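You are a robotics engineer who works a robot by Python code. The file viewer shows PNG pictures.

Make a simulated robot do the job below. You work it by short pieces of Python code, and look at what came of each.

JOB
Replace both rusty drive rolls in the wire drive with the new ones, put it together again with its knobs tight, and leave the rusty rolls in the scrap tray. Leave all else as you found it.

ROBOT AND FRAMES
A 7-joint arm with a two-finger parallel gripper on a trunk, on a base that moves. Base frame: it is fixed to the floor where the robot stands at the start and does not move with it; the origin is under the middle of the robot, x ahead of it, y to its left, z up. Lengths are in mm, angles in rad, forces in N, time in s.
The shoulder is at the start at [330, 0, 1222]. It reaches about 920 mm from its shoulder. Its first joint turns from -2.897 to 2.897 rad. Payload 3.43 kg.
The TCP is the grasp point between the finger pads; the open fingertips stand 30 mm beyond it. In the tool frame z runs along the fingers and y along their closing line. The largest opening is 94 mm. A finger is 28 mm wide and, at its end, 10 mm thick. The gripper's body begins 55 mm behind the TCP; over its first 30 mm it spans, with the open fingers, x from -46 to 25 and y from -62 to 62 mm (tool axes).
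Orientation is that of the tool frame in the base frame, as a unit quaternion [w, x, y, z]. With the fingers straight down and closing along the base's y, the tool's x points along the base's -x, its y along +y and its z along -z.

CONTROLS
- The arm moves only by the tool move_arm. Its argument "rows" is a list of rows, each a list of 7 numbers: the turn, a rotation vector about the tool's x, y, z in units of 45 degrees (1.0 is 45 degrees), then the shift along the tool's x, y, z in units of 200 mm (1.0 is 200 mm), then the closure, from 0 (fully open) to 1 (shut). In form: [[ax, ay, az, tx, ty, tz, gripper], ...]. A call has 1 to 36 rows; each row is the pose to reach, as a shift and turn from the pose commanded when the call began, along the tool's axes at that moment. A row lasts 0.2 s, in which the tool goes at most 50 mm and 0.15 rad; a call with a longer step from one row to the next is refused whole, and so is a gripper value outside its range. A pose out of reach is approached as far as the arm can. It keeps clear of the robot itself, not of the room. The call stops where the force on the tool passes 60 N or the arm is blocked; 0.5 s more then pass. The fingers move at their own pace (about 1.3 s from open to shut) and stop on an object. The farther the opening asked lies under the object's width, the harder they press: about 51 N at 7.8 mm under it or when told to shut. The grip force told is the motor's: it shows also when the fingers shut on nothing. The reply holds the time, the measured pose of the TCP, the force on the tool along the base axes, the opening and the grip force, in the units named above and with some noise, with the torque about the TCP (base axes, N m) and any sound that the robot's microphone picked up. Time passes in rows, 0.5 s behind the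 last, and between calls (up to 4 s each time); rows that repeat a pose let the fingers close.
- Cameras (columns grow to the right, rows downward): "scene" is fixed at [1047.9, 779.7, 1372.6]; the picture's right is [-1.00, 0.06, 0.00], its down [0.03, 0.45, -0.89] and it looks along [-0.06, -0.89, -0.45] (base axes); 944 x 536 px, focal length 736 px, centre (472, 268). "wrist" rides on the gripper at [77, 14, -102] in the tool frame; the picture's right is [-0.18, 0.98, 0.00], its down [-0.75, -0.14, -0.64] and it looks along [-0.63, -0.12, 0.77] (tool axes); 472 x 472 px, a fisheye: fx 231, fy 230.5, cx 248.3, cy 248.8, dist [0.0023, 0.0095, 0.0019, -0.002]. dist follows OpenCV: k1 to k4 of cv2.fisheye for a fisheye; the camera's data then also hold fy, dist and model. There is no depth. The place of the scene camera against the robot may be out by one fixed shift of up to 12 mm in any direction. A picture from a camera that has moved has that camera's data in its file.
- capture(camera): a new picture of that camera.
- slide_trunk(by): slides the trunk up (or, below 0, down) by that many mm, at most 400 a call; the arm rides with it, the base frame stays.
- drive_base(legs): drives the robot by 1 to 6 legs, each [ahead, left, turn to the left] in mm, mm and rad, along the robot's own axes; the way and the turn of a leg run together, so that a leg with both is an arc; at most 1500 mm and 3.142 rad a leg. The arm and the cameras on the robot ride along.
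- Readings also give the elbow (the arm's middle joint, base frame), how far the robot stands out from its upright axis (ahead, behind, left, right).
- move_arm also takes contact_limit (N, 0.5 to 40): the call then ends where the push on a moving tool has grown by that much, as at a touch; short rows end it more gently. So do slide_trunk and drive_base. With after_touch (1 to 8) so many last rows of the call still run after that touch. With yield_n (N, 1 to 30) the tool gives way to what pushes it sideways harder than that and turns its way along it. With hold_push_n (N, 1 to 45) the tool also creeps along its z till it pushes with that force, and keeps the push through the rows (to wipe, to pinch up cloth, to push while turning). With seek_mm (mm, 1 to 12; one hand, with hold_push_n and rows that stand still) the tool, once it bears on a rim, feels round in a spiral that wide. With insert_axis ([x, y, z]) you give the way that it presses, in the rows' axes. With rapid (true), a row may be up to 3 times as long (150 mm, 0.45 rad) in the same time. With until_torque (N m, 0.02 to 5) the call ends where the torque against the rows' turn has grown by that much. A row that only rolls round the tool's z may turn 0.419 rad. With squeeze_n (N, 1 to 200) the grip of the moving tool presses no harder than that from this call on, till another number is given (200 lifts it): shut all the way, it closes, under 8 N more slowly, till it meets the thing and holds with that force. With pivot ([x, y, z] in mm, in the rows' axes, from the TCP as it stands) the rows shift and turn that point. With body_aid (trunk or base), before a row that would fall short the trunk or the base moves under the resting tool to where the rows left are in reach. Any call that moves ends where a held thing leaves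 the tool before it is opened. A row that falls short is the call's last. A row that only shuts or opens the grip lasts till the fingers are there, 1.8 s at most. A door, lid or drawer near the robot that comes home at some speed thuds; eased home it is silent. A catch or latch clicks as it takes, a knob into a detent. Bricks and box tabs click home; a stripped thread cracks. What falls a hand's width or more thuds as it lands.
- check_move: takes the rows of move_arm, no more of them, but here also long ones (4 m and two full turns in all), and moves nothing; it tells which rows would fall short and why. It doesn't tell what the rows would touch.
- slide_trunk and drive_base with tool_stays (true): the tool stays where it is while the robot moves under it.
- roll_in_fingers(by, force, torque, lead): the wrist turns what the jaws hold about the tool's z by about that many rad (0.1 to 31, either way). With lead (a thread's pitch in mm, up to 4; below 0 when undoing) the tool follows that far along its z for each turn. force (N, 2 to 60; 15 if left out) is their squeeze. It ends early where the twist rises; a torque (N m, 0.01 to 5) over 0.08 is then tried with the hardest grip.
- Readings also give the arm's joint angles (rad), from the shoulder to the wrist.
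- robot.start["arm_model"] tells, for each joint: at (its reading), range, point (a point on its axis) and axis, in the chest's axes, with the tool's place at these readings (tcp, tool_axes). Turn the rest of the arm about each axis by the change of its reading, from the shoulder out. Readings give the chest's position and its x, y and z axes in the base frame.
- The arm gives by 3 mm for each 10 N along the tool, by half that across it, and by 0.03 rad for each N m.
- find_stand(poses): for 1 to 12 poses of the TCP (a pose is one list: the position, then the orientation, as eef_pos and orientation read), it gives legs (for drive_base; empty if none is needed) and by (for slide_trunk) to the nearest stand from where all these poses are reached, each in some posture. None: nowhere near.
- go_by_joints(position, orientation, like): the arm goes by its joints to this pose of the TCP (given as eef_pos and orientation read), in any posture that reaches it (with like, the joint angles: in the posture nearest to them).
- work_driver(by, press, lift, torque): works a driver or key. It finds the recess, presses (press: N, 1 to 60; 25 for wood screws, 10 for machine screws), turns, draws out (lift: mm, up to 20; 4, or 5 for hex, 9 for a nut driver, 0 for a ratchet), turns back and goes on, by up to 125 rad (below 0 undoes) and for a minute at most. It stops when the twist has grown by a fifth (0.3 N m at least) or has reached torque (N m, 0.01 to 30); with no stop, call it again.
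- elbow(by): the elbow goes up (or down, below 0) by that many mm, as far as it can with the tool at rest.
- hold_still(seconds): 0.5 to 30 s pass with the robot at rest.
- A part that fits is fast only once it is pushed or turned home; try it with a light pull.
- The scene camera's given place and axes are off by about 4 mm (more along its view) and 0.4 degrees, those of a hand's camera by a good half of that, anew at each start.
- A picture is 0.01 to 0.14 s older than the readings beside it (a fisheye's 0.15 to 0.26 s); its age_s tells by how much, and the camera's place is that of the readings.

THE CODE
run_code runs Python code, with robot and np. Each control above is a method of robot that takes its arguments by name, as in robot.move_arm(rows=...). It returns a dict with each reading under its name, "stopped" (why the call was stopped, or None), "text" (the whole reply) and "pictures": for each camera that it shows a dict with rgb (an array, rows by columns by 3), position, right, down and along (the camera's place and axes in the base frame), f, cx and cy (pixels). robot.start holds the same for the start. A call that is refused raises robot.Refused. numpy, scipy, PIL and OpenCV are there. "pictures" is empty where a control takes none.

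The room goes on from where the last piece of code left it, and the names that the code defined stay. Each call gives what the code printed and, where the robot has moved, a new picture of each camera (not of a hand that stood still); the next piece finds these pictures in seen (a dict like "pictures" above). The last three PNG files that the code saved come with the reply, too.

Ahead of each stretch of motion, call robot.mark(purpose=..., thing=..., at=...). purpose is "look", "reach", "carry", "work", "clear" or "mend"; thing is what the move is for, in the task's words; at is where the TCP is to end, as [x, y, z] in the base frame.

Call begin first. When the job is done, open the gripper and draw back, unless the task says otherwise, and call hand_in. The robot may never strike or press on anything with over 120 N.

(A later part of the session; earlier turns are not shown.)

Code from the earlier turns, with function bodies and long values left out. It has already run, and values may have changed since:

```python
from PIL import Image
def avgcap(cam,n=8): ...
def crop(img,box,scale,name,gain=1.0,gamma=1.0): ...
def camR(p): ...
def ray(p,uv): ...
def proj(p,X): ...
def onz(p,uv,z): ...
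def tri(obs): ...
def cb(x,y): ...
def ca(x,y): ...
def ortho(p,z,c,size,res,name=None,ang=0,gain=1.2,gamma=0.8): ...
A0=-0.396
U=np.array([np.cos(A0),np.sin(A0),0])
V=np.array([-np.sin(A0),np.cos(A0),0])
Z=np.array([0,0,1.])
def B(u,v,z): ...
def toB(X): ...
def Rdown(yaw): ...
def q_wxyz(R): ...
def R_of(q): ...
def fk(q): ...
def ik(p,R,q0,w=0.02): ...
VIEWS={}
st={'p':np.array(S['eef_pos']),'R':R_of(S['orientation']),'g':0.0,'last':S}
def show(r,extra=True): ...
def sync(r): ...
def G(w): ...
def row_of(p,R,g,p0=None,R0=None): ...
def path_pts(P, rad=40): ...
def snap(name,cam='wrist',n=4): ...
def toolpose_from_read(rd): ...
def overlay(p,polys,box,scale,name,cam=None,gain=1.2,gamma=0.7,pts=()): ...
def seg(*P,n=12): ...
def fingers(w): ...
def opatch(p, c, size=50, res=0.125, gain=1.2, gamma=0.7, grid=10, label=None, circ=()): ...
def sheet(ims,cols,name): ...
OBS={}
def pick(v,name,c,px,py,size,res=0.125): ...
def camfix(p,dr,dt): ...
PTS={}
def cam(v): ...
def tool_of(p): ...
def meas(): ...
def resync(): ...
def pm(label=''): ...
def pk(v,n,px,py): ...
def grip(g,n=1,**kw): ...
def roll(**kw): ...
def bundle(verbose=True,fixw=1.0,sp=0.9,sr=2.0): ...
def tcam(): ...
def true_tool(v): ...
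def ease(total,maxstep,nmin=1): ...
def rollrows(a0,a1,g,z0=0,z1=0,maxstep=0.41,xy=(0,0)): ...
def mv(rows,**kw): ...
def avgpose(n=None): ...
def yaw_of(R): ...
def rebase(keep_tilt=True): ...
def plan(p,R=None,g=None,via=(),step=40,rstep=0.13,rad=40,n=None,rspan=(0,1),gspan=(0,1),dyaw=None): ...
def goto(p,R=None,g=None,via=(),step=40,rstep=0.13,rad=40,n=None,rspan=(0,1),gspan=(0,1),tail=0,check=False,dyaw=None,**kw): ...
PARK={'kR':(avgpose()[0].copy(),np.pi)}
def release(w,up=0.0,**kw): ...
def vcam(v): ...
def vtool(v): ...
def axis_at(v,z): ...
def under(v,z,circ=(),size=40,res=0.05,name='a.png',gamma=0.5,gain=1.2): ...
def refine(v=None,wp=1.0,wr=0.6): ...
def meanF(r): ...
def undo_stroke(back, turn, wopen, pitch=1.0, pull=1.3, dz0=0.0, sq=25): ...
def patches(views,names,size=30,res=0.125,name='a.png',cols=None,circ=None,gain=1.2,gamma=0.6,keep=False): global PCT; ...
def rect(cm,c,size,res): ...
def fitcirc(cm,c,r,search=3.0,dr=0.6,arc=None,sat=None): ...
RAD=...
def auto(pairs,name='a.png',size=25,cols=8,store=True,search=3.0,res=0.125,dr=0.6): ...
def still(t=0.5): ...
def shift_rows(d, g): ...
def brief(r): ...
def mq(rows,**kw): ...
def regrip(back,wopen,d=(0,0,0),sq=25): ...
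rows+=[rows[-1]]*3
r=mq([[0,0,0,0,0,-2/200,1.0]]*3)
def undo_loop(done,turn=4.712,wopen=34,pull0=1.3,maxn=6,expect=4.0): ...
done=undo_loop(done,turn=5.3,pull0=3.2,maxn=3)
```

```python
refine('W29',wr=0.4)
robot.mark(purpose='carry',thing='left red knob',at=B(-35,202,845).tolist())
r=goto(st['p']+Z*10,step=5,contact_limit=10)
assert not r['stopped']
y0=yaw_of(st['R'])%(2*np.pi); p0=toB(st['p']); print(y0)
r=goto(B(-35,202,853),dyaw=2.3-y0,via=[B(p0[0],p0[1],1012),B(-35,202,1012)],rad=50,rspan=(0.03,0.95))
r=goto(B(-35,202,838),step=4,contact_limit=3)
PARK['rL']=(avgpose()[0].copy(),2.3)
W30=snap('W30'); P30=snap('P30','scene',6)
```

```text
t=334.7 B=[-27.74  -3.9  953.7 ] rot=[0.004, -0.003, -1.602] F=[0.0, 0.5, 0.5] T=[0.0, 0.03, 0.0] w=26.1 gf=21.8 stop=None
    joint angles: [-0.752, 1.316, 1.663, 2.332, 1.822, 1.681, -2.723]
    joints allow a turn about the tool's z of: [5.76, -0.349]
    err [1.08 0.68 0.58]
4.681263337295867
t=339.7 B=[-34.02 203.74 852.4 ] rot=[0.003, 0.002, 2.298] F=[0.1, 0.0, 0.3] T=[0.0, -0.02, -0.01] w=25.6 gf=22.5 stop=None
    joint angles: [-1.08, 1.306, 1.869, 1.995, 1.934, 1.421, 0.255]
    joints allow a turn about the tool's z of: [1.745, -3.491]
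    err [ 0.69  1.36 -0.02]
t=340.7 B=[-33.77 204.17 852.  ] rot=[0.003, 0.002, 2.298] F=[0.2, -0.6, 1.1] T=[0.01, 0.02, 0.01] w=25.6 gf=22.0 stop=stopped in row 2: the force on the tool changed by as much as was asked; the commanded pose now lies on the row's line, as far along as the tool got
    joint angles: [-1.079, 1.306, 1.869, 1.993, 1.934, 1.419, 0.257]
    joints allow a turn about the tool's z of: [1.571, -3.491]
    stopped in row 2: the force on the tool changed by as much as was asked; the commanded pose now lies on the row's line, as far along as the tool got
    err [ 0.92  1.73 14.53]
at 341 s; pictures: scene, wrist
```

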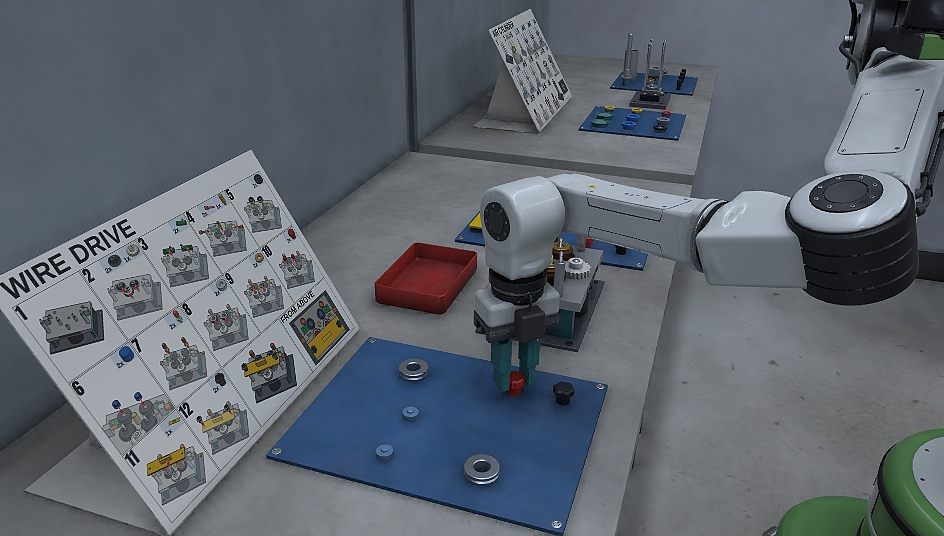

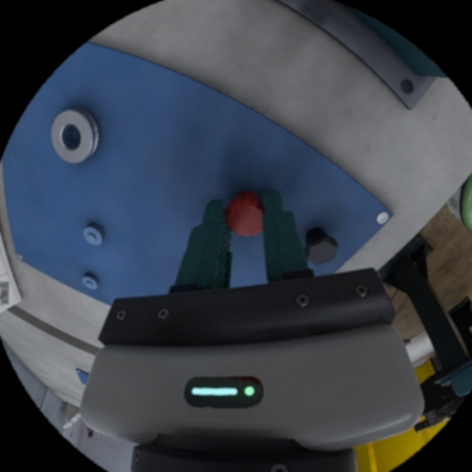

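```python
ims=[]
for v in ('W25','W26','W29','W30'):
    im=(255*np.clip(VIEWS[v]['rgb']*1.5/255,0,1)**0.6).astype(np.uint8)
    ims.append(np.array(Image.fromarray(im).crop((205,170,285,250)).resize((480,480),Image.BICUBIC)))
sheet(ims,4,'a.png')
crop(P30['rgb'],(480,345,590,415),12,'b.png',1.3,0.65)
```

```text
at 341 s; pictures: a.png, b.png
```

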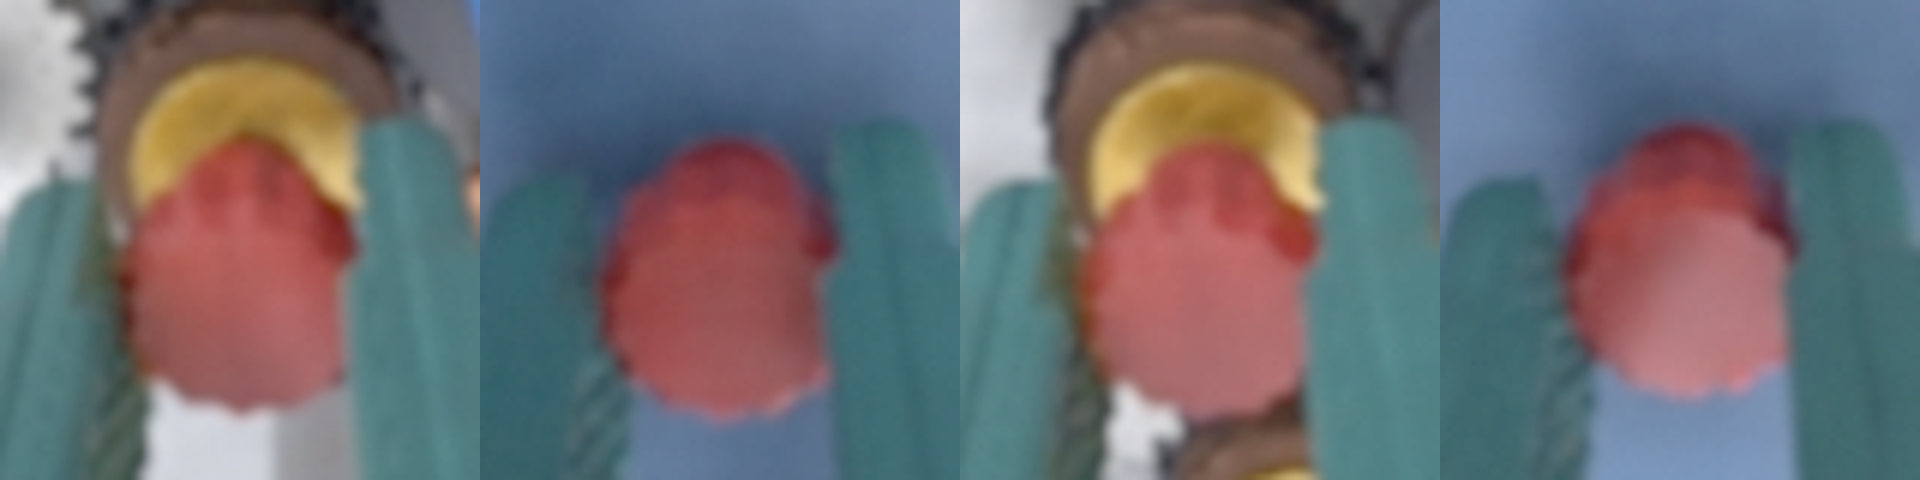

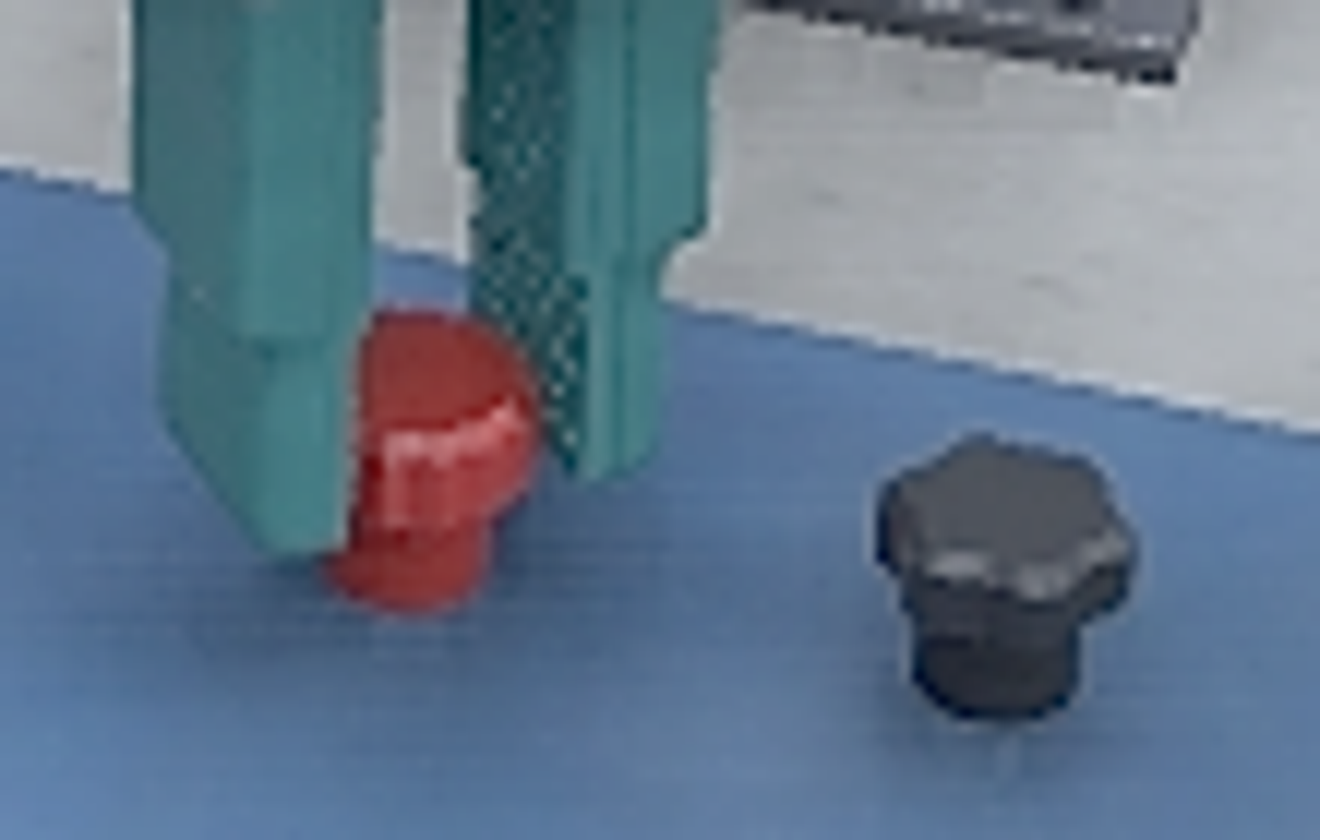

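```python
robot.mark(purpose='clear',thing='left red knob',at=st['p'].tolist())
r=release(36)
W31=snap('W31'); refine('W31',wr=0.4); p0=toB(st['p'])
tgt=B(-30.5,-3.4,955)
robot.mark(purpose='reach',thing='left brass washer',at=B(-30.5,-3.4,921).tolist())
r=goto(tgt,Rdown(0),G(38),via=[B(p0[0],p0[1],1000),B(-30.5,-3.4,1000)],rad=45,rspan=(0.05,0.9),tail=3)
W32=snap('W32'); ortho(vcam('W32'),892,B(-20,-36,0),170,0.125,'b.png',A0);
P32=snap('P32','scene',6); crop(P32['rgb'],(490,205,610,305),10,'a.png',1.3,0.65)
```

```text
t=341.4 B=[-33.83 203.28 851.7 ] rot=[0.003, 0.002, 2.298] F=[0.0, 0.6, -0.1] T=[0.03, 0.0, 0.04] w=35.6 gf=0.1 stop=None
    mean force: [0.36, -0.09, 0.53]
    joint angles: [-1.079, 1.304, 1.871, 1.991, 1.934, 1.419, 0.257]
    joints allow a turn about the tool's z of: [1.571, -3.491]
t=346.7 B=[-29.77  -3.45 955.8 ] rot=[0.005, 0.003, 0.002] F=[-0.6, -0.2, -0.1] T=[-0.02, 0.01, 0.03] w=37.9 gf=0.0 stop=None
    mean force: [-0.11, 0.19, -0.3]
    joint angles: [-0.747, 1.386, 1.703, 2.337, 1.791, 1.607, 1.939]
    joints allow a turn about the tool's z of: [1.047, -5.061]
    err [ 0.2  -0.84  1.08]
at 347 s; pictures: scene, wrist, b.png, a.png
```

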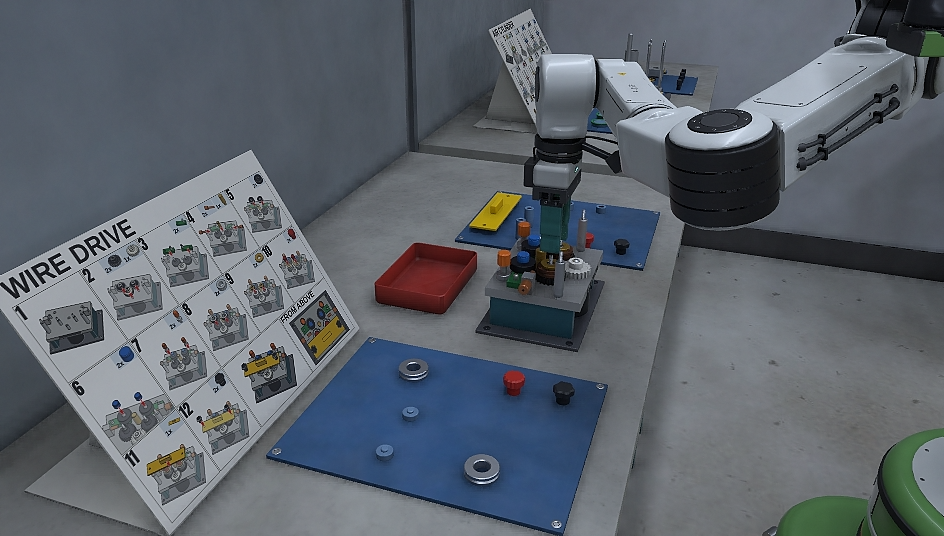

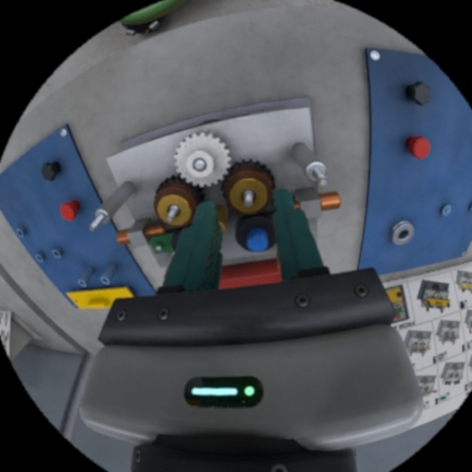

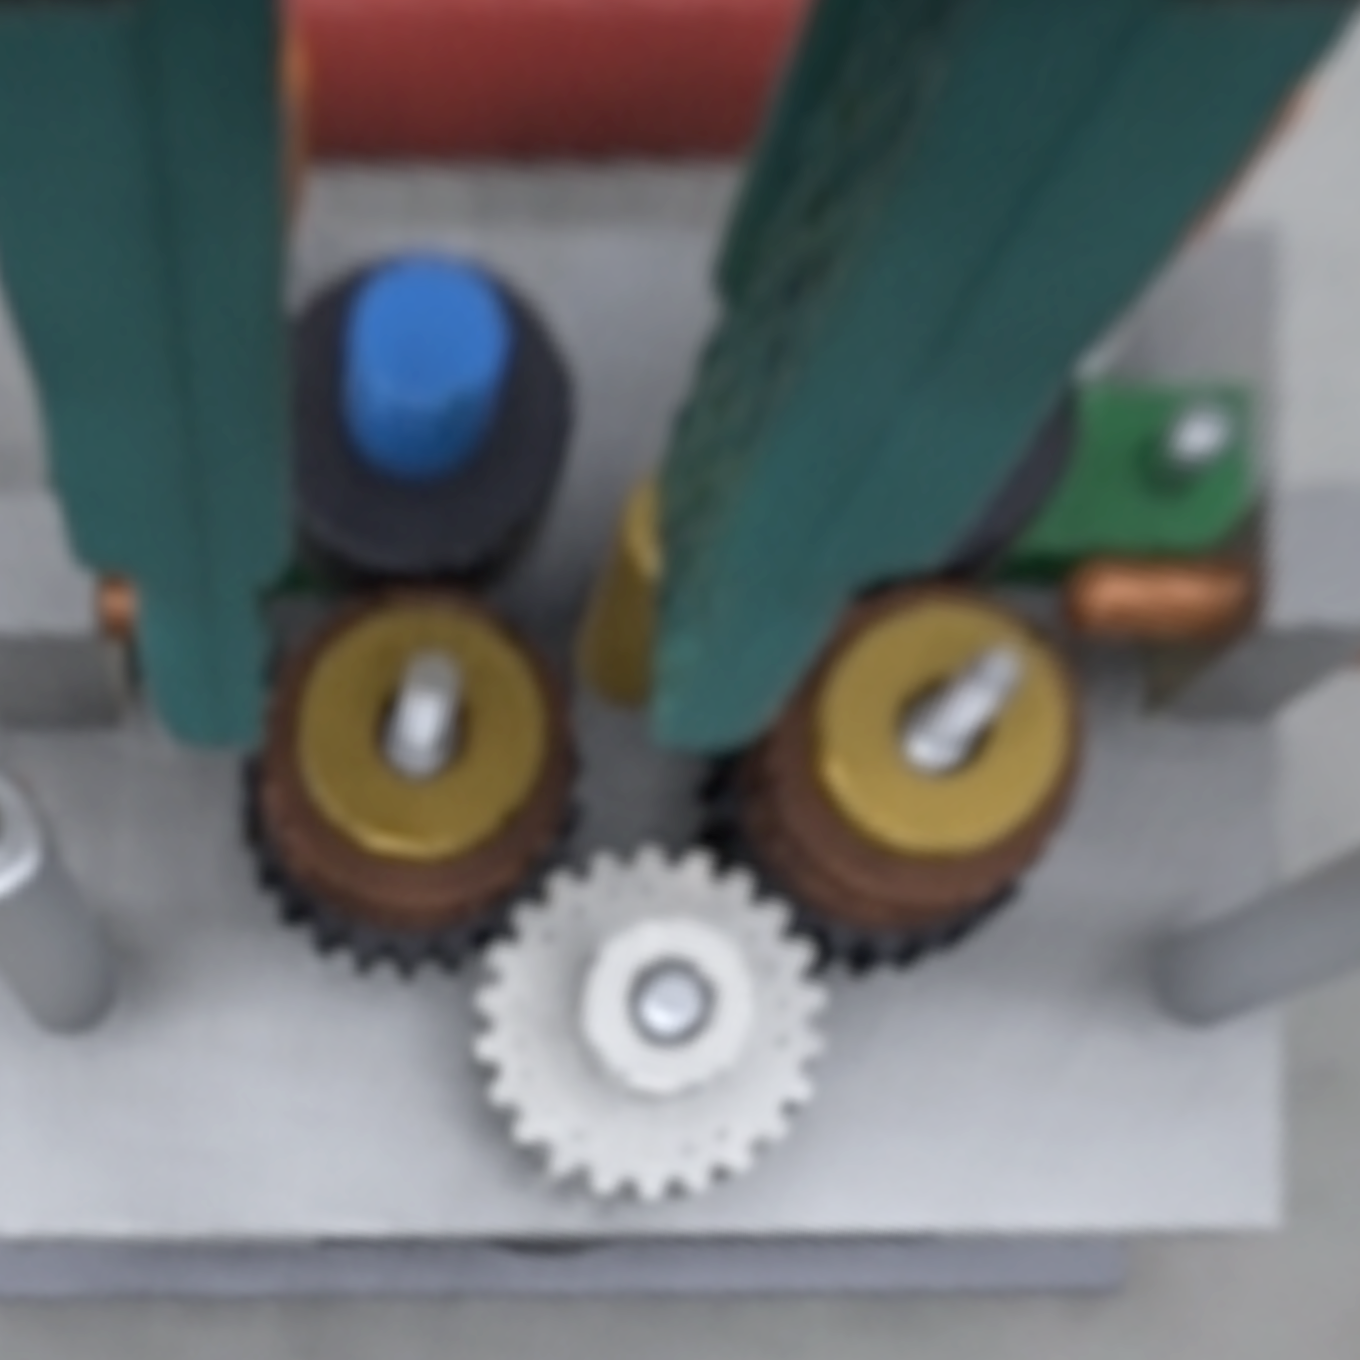

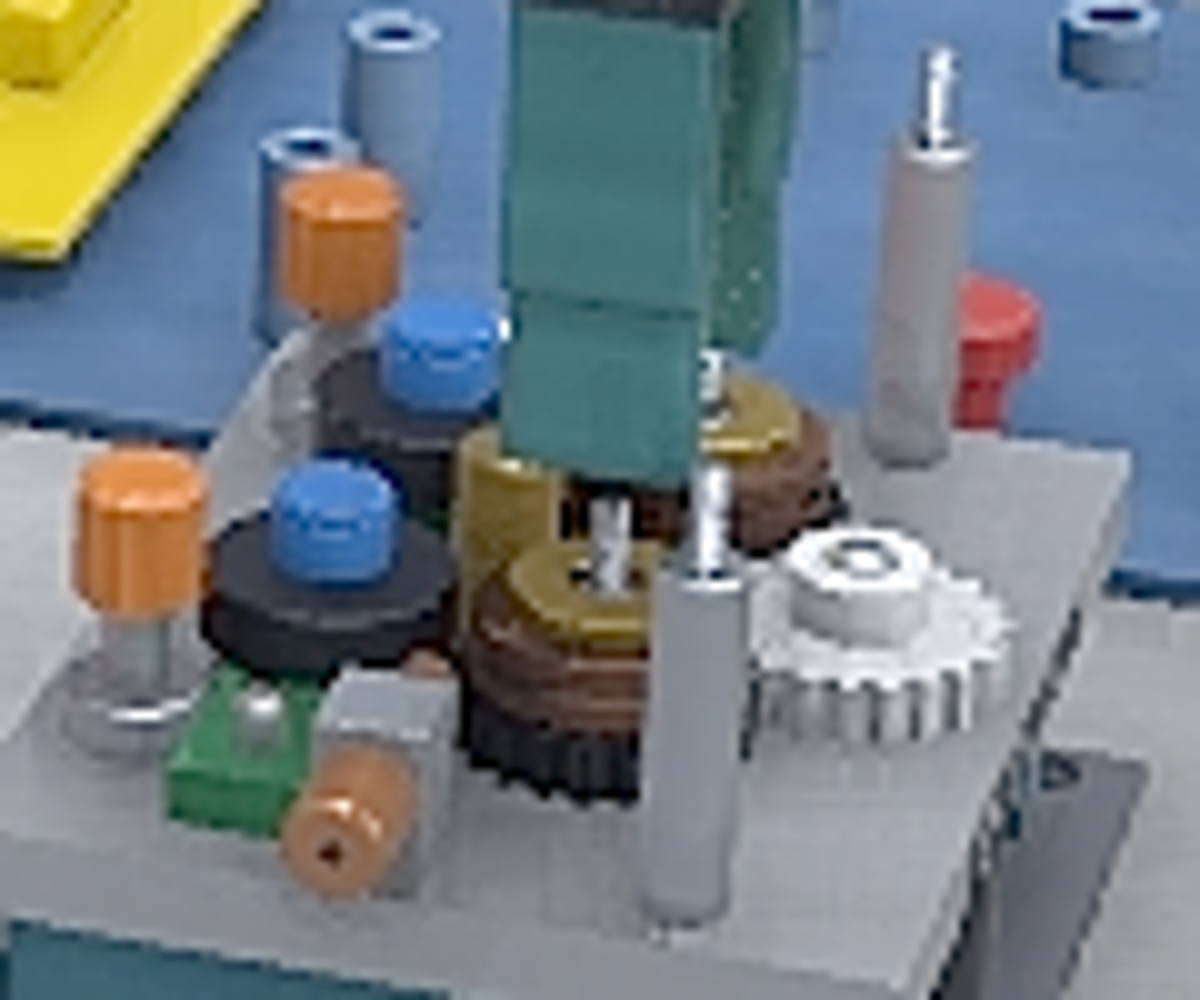

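```python
PTS['wR']=B(-27.4,-67.8,894); PTS['wL']=B(-27.4,-3.6,894); RAD['wR']=RAD['wL']=15
PTS['wg']=B(-61,-35.5,887); RAD['wg']=10
PTS['pR']=B(-52.6,-116,923.5); PTS['pL']=B(-52.6,44,923.5); RAD['pR']=RAD['pL']=6
PTS['prR']=B(14.3,-67.7,889); PTS['prL']=B(14.3,-3.6,889); RAD['prR']=RAD['prL']=19
RAD['blL']=RAD['blR']=9; RAD['br']=7.2; RAD['orL']=RAD['orR']=9.3
L={'W32':'wR wL wg blL m2 n1 prL t1 t2 s2','W22':'wg prL','W23':'wg blL br m2 orL rL','W24':'wg blL blR prL prR br orR t1 t2 n1','W25':'wg blL blR prL prR br orR t1 t2','W29':'blL prL orL n1','W28':'wg br orL m2','W4':'prR prL','W6':'prR prL'}
auto([(v,n) for v in L for n in L[v].split()],size=44,res=0.22,cols=8,search=3.0,dr=1.0)
```

```text
at 347 s; pictures: a.png
```

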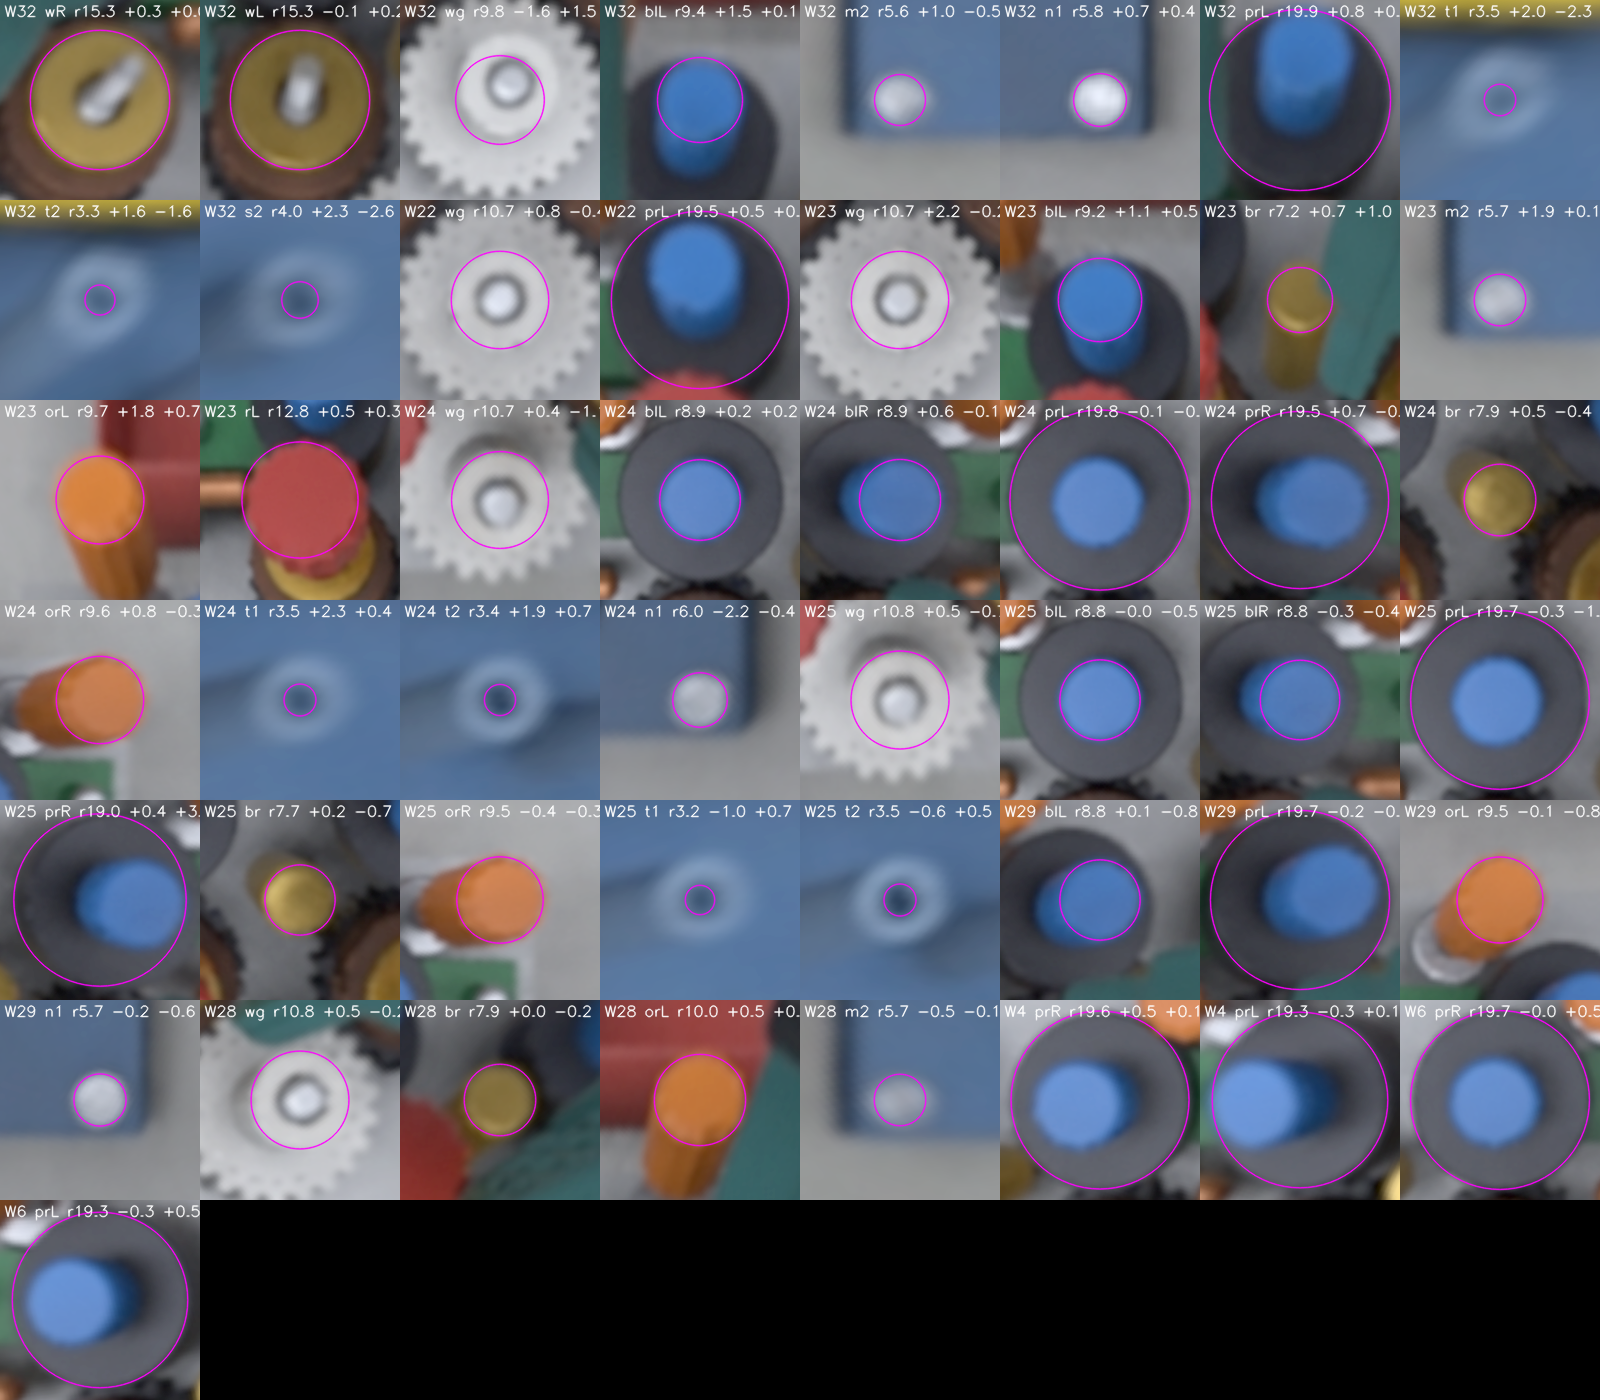

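```python
OBS.pop(('W25','prR')); RAD['wg']=10.7; PTS['wg']=B(-60.3,-35.8,887); auto([('W32','wg')],name='c.png')
import time; t0=time.time()
bundle(verbose=['wg','prR','prL','blL','blR','br','rL','rR','m2','n1']); print(time.time()-t0)
for v in ('W32','W23','W24','W25','W28','W29'):
    p,R=true_tool(v); print(v,toB(p),(R*Rdown(0).inv()).as_rotvec().round(4).tolist(),toB(VIEWS[v]['read']['eef_pos']))
for n in ('wR','wL'): print(n,toB(onz(vcam('W32'),OBS[('W32',n)],894)))
def circle3(c,r,a0=0,a1=360,n=60):
    t=np.radians(np.linspace(a0,a1,n)); return np.array([B(c[0]+r*np.cos(x),c[1]+r*np.sin(x),c[2]) for x in t])
cs=[]
for vv in (-67.8,-3.5):
    cs+=[circle3((-27.4,vv,894),15),circle3((-27.4,vv,890),15,90,270),circle3((-27.4,vv,890),19),circle3((-27.4,vv,878),19,90,270),circle3((-27.4,vv,908),3),circle3((-27.4,vv,894),5)]
overlay(W32,cs,(145,150,285,240),11,'a.png',cam=vcam('W32'),gamma=0.55)
overlay(P32,cs,(525,230,585,290),20,'b.png',cam=vcam('P32'),gamma=0.55);
```

```text
hand [ 1.73 -2.23 -0.53  1.88 -0.83 -1.57] [1.14 1.47 1.77 0.33 0.57 0.85] 
scene [ -1.4    0.4   -6.86  -1.96  -1.88 -17.08] cost 95.1 255
m2 [-137.02 -225.2   804.99] {'W0': [0.2, 0.0], 'W1': [-0.1, 0.0], 'W2': [0.1, 0.0], 'P0': [0.0, 0.6], 'W3': [-0.2, -0.1], 'W4': [-0.1, -0.1], 'W5': [0.1, 0.1], 'W22': [0.0, 0.2], 'W32': [-0.1, -0.0], 'W23': [-0.0, -0.1], 'W28': [-0.0, 0.0]}
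n1 [-138.65  152.29  805.31] {'W1': [-0.1, 0.0], 'W2': [0.0, -0.1], 'P0': [0.0, -0.1], 'W11': [-0.0, 0.0], 'W13': [-0.1, 0.0], 'W32': [-0.1, 0.0], 'W24': [-0.0, -0.2], 'W29': [-0.0, 0.0]}
blL [ 14.32  -3.55 902.  ] {'W2': [0.0, 0.4], 'W4': [-0.1, -0.0], 'W5': [-0.0, -0.2], 'W6': [-0.2, 0.1], 'W7': [-0.0, 0.1], 'W8': [0.0, 0.1], 'W11': [-0.1, 0.2], 'W13': [0.0, -0.3], 'W22': [0.0, -0.1], 'W32': [0.0, -0.2], 'W23': [0.2, 0.1], 'W24': [0.3, 0.3], 'W25': [0.1, 0.3], 'W29': [-0.1, -0.3]}
blR [ 14.51 -67.62 901.68] {'W4': [-0.0, 0.1], 'W5': [-0.2, -0.3], 'W6': [-0.4, -0.1], 'W7': [0.3, 0.1], 'W8': [0.1, 0.0], 'W11': [0.1, -0.2], 'W24': [0.1, 0.2], 'W25': [0.2, -0.1]}
br [ -5.37 -35.7  898.04] {'W2': [-0.8, -1.1], 'W4': [0.1, -0.2], 'W5': [0.3, 0.2], 'W6': [0.0, 0.1], 'W7': [-0.2, -0.0], 'W8': [-0.1, -0.0], 'W22': [0.1, 0.4], 'W23': [-0.2, 1.0], 'W24': [-0.2, -0.0], 'W25': [-0.4, -0.0], 'W28': [0.3, -0.3]}
rL [-28.02  -2.57 918.96] {'W22': [0.0, -0.0], 'W23': [-0.0, 0.0]}
wg [-60.18 -35.83 887.82] {'W32': [-0.1, -0.1], 'W22': [0.2, -0.1], 'W23': [0.1, -0.3], 'W24': [0.0, -0.0], 'W25': [0.2, 0.0], 'W28': [-0.1, 0.2]}
prL [ 14.21  -3.73 889.42] {'W32': [0.0, 0.3], 'W22': [-0.2, -0.3], 'W24': [-0.2, -0.2], 'W25': [-0.3, -0.3], 'W29': [0.1, 0.5], 'W4': [0.1, -0.1], 'W6': [0.3, -0.0]}
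prR [ 14.65 -67.8  890.49] {'W24': [-0.0, -0.1], 'W4': [-0.2, 0.4], 'W6': [0.5, -0.1]}
W6 TCP [ -51.69 -116.02  963.95] [0.0071, 0.0016, -2.6164] corr [0.6, 1.0, 0.3, 0.6, -1.2, -0.1]
W7 TCP [ -51.54 -116.91  972.46] [0.0049, 0.0026, -1.9145] corr [-0.7, 0.2, -0.0, -1.1, 0.3, -0.5]
W8 TCP [ -51.87 -117.3  1000.61] [0.0031, 0.0038, -1.9138] corr [1.2, 0.0, -1.4, -0.3, -1.4, 1.0]
13.062979698181152
W32 [-30.71  -4.48 955.6 ] [0.0019, 0.004, 0.0002] [-29.77  -3.45 955.8 ]
W23 [-26.91 -69.31 935.69] [0.002, 0.0008, -0.4488] [-25.37 -69.46 936.2 ]
W24 [-27.81 -67.17 937.57] [-0.0017, -0.0053, -2.033] [-27.11 -67.37 938.5 ]
W25 [-28.4  -67.21 945.5 ] [-0.0052, -0.0045, -2.0229] [-28.3  -67.65 944.8 ]
W28 [-25.16  -4.07 935.32] [-0.0047, -0.0011, -0.6196] [-25.43  -2.94 936.6 ]
W29 [-28.61  -4.09 943.44] [0.0025, -0.0042, -1.5996] [-28.06  -3.93 942.5 ]
wR [-27.95 -67.79 894.  ]
wL [-28.3   -3.58 894.  ]
at 347 s; pictures: c.png, a.png, b.png
```

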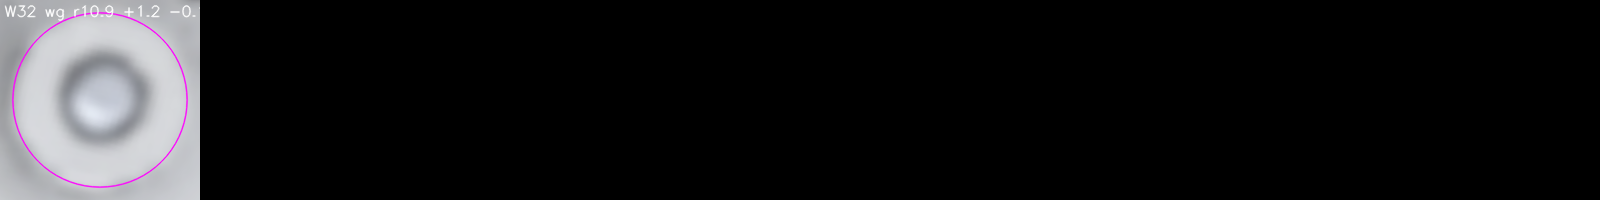

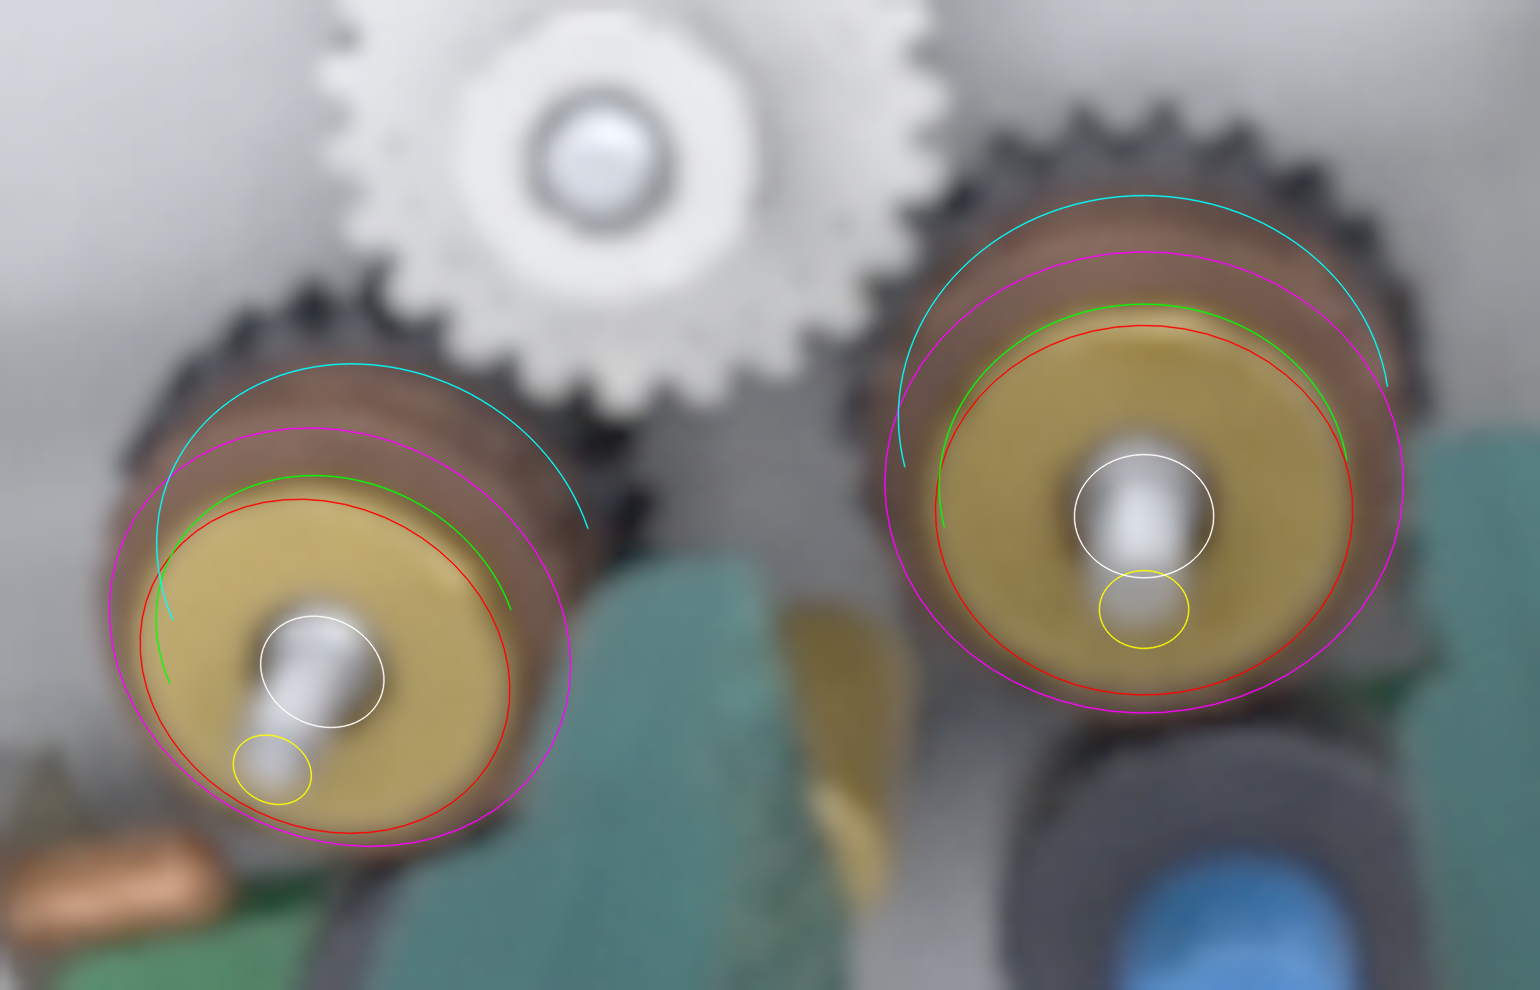

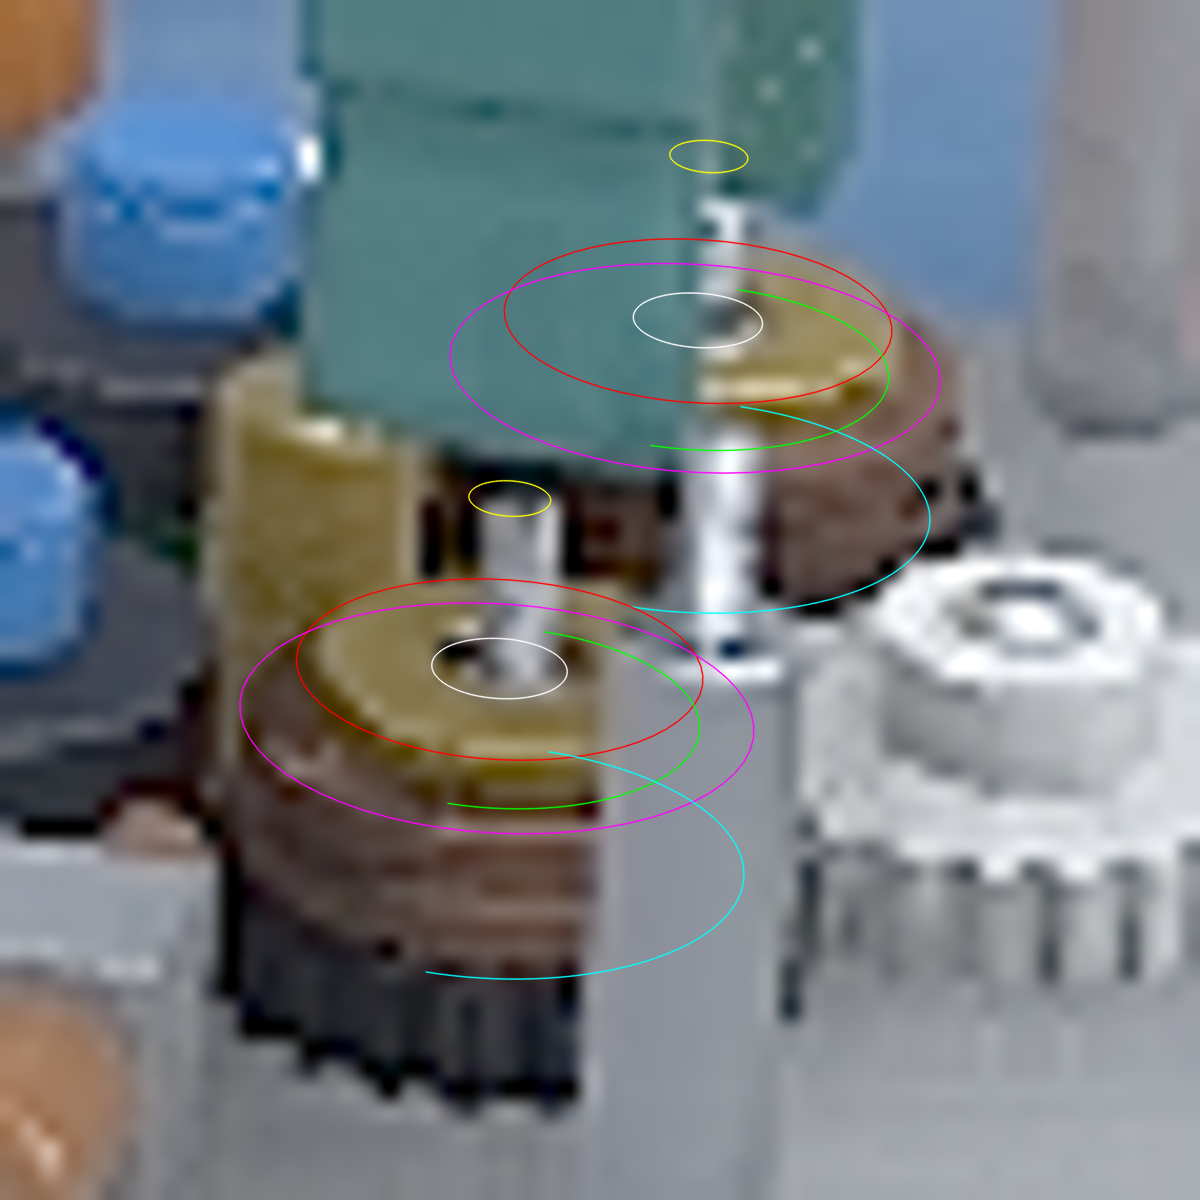

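```python
refine('W32',wr=0.6)
robot.mark(purpose='reach',thing='left brass washer',at=B(-30.5,-3.6,921).tolist())
r=goto(B(-30.5,-3.6,927),Rdown(0),G(34.5),step=14,tail=2)
W33=snap('W33'); under('W33',894,(15,),50,0.07);
c,rr,_=fitcirc(vcam('W33'),(-28,-3.6,894),15.2); print(c,rr)
```

```text
t=347.8 B=[-29.28  -4.11 926.7 ] rot=[0.002, 0.002, -0.003] F=[0.2, -0.4, 0.1] T=[-0.01, 0.02, -0.02] w=34.6 gf=0.0 stop=None
    mean force: [0.18, 0.16, 0.24]
    joint angles: [-0.75, 1.351, 1.78, 2.313, 1.874, 1.573, 1.951]
    joints allow a turn about the tool's z of: [1.047, -5.061]
    err [ 0.94 -0.41 -0.79]
W33 axis at [-29.53  -3.91 894.  ] TCP [-29.56  -4.01 926.21]
[-27.76  -3.37 894.  ] 15.427805692133472
at 348 s; pictures: scene, wrist, a.png
```

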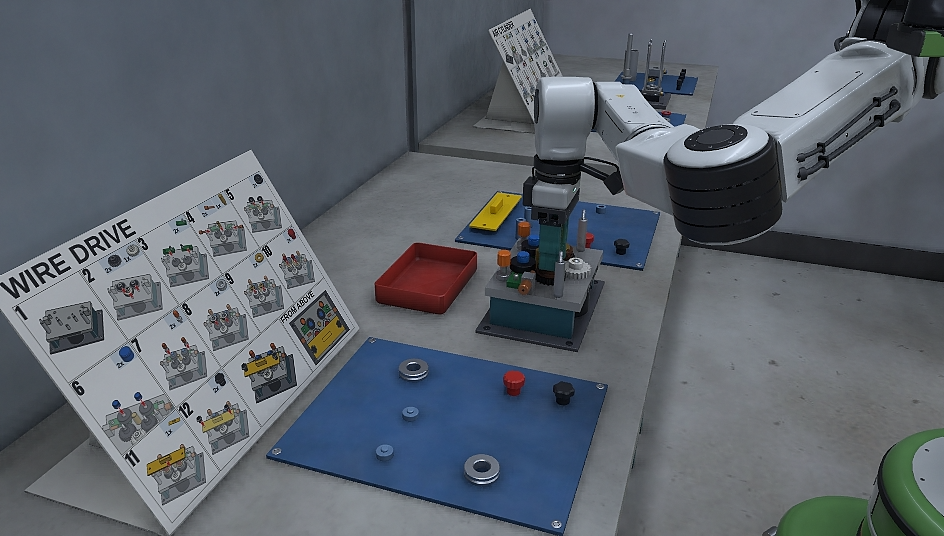

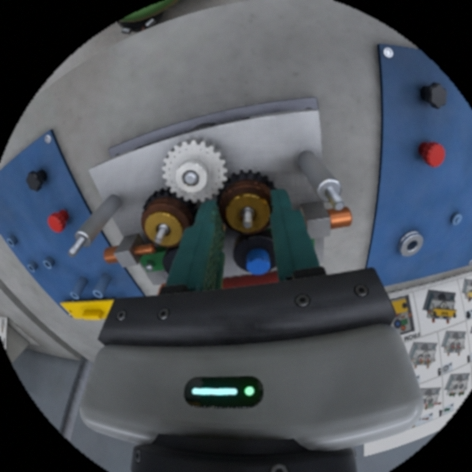

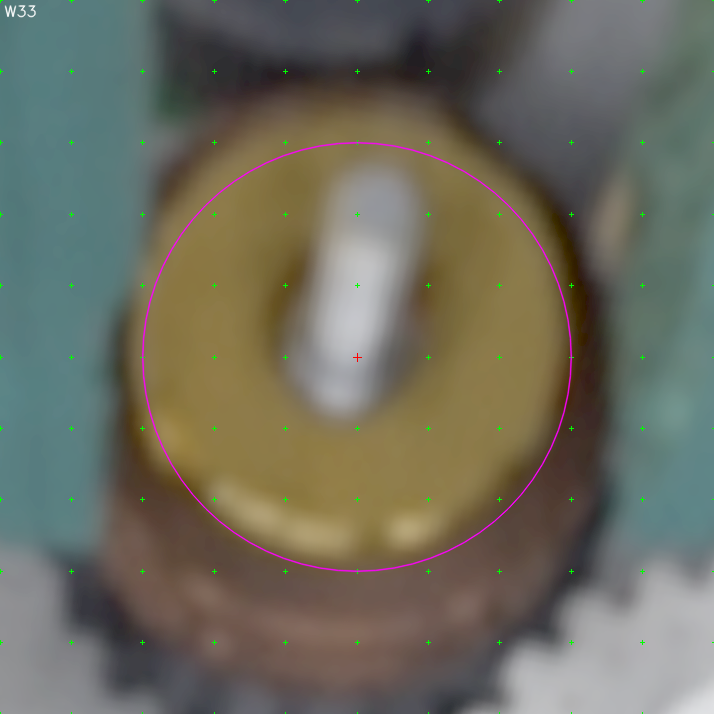

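```python
r=goto(st['p']+0.5*V-0.3*U-Z*9.5,step=2.5,contact_limit=3)
zc=avgpose()[0][2]; print('contact z',zc)
```

```text
t=349.3 B=[-29.26  -1.83 921.1 ] rot=[0.002, -0.0, -0.003] F=[0.5, -0.4, 1.5] T=[-0.06, 0.06, 0.03] w=34.7 gf=0.2 stop=stopped in row 5: the force on the tool changed by as much as was asked; the commanded pose now lies on the row's line, as far along as the tool got
    joint angles: [-0.75, 1.346, 1.789, 2.306, 1.883, 1.566, 1.957]
    joints allow a turn about the tool's z of: [1.047, -5.061]
    stopped in row 5: the force on the tool changed by as much as was asked; the commanded pose now lies on the row's line, as far along as the tool got
    err [1.51 0.48 3.49]
contact z 920.9921635876697
at 349 s; pictures: scene, wrist
```

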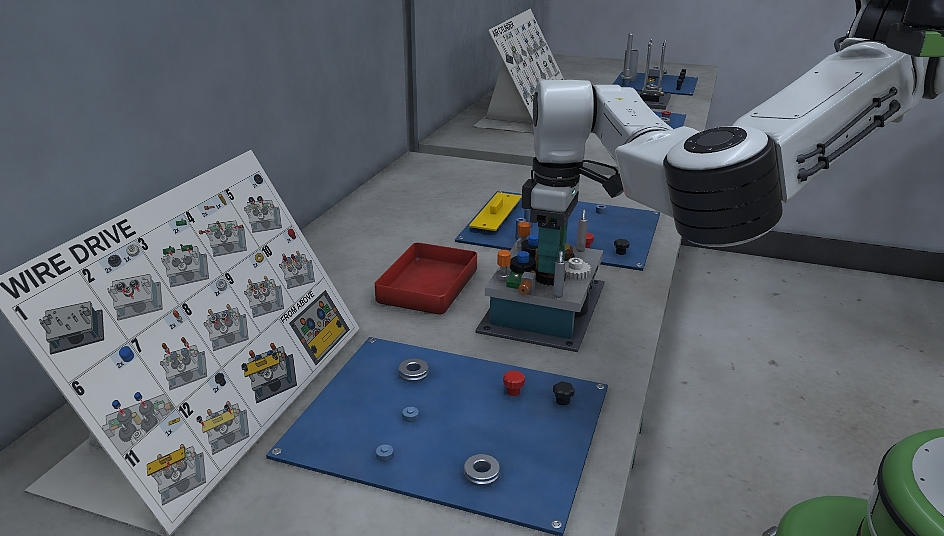

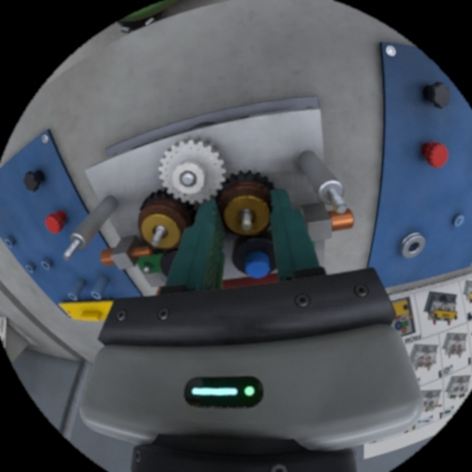

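```python
robot.mark(purpose='carry',thing='left brass washer',at=B(25,202,835).tolist())
r=grip(1.0,1,squeeze_n=20)
W34=snap('W34')
r=goto(st['p']+Z*26,step=8,tail=2)
W35=snap('W35')
sheet([under('W34',894,(15,5),50,0.08,None),under('W35',vtool('W35')[0][2]-27,(15,5),50,0.08,None)],2,'a.png')
P35=snap('P35','scene',6); crop(P35['rgb'],(510,215,600,295),12,'b.png',1.3,0.65)
```

```text
t=350.0 B=[-29.69  -2.87 922.6 ] rot=[0.0, 0.0, -0.005] F=[-0.7, -2.7, 2.3] T=[-0.08, 0.01, -0.01] w=29.1 gf=13.0 stop=None
    mean force: [-0.03, -0.49, 1.0]
    joint angles: [-0.754, 1.346, 1.789, 2.309, 1.883, 1.564, 1.957]
    joints allow a turn about the tool's z of: [1.047, -5.061]
t=351.5 B=[-28.13  -2.98 949.3 ] rot=[0.0, 0.0, -0.005] F=[-0.4, 0.3, -0.2] T=[-0.02, 0.04, -0.01] w=28.9 gf=19.0 stop=None
    mean force: [0.2, 0.0, 0.08]
    joint angles: [-0.747, 1.386, 1.728, 2.327, 1.812, 1.587, 1.944]
    joints allow a turn about the tool's z of: [1.047, -5.061]
    err [ 0.16 -0.78  1.63]
W34 axis at [-29.97  -2.85 894.  ] TCP [-30.02  -2.84 922.13]
W35 axis at [-29.12  -3.41 921.63] TCP [-29.14  -3.4  948.63]
at 352 s; pictures: scene, wrist, a.png, b.png
```

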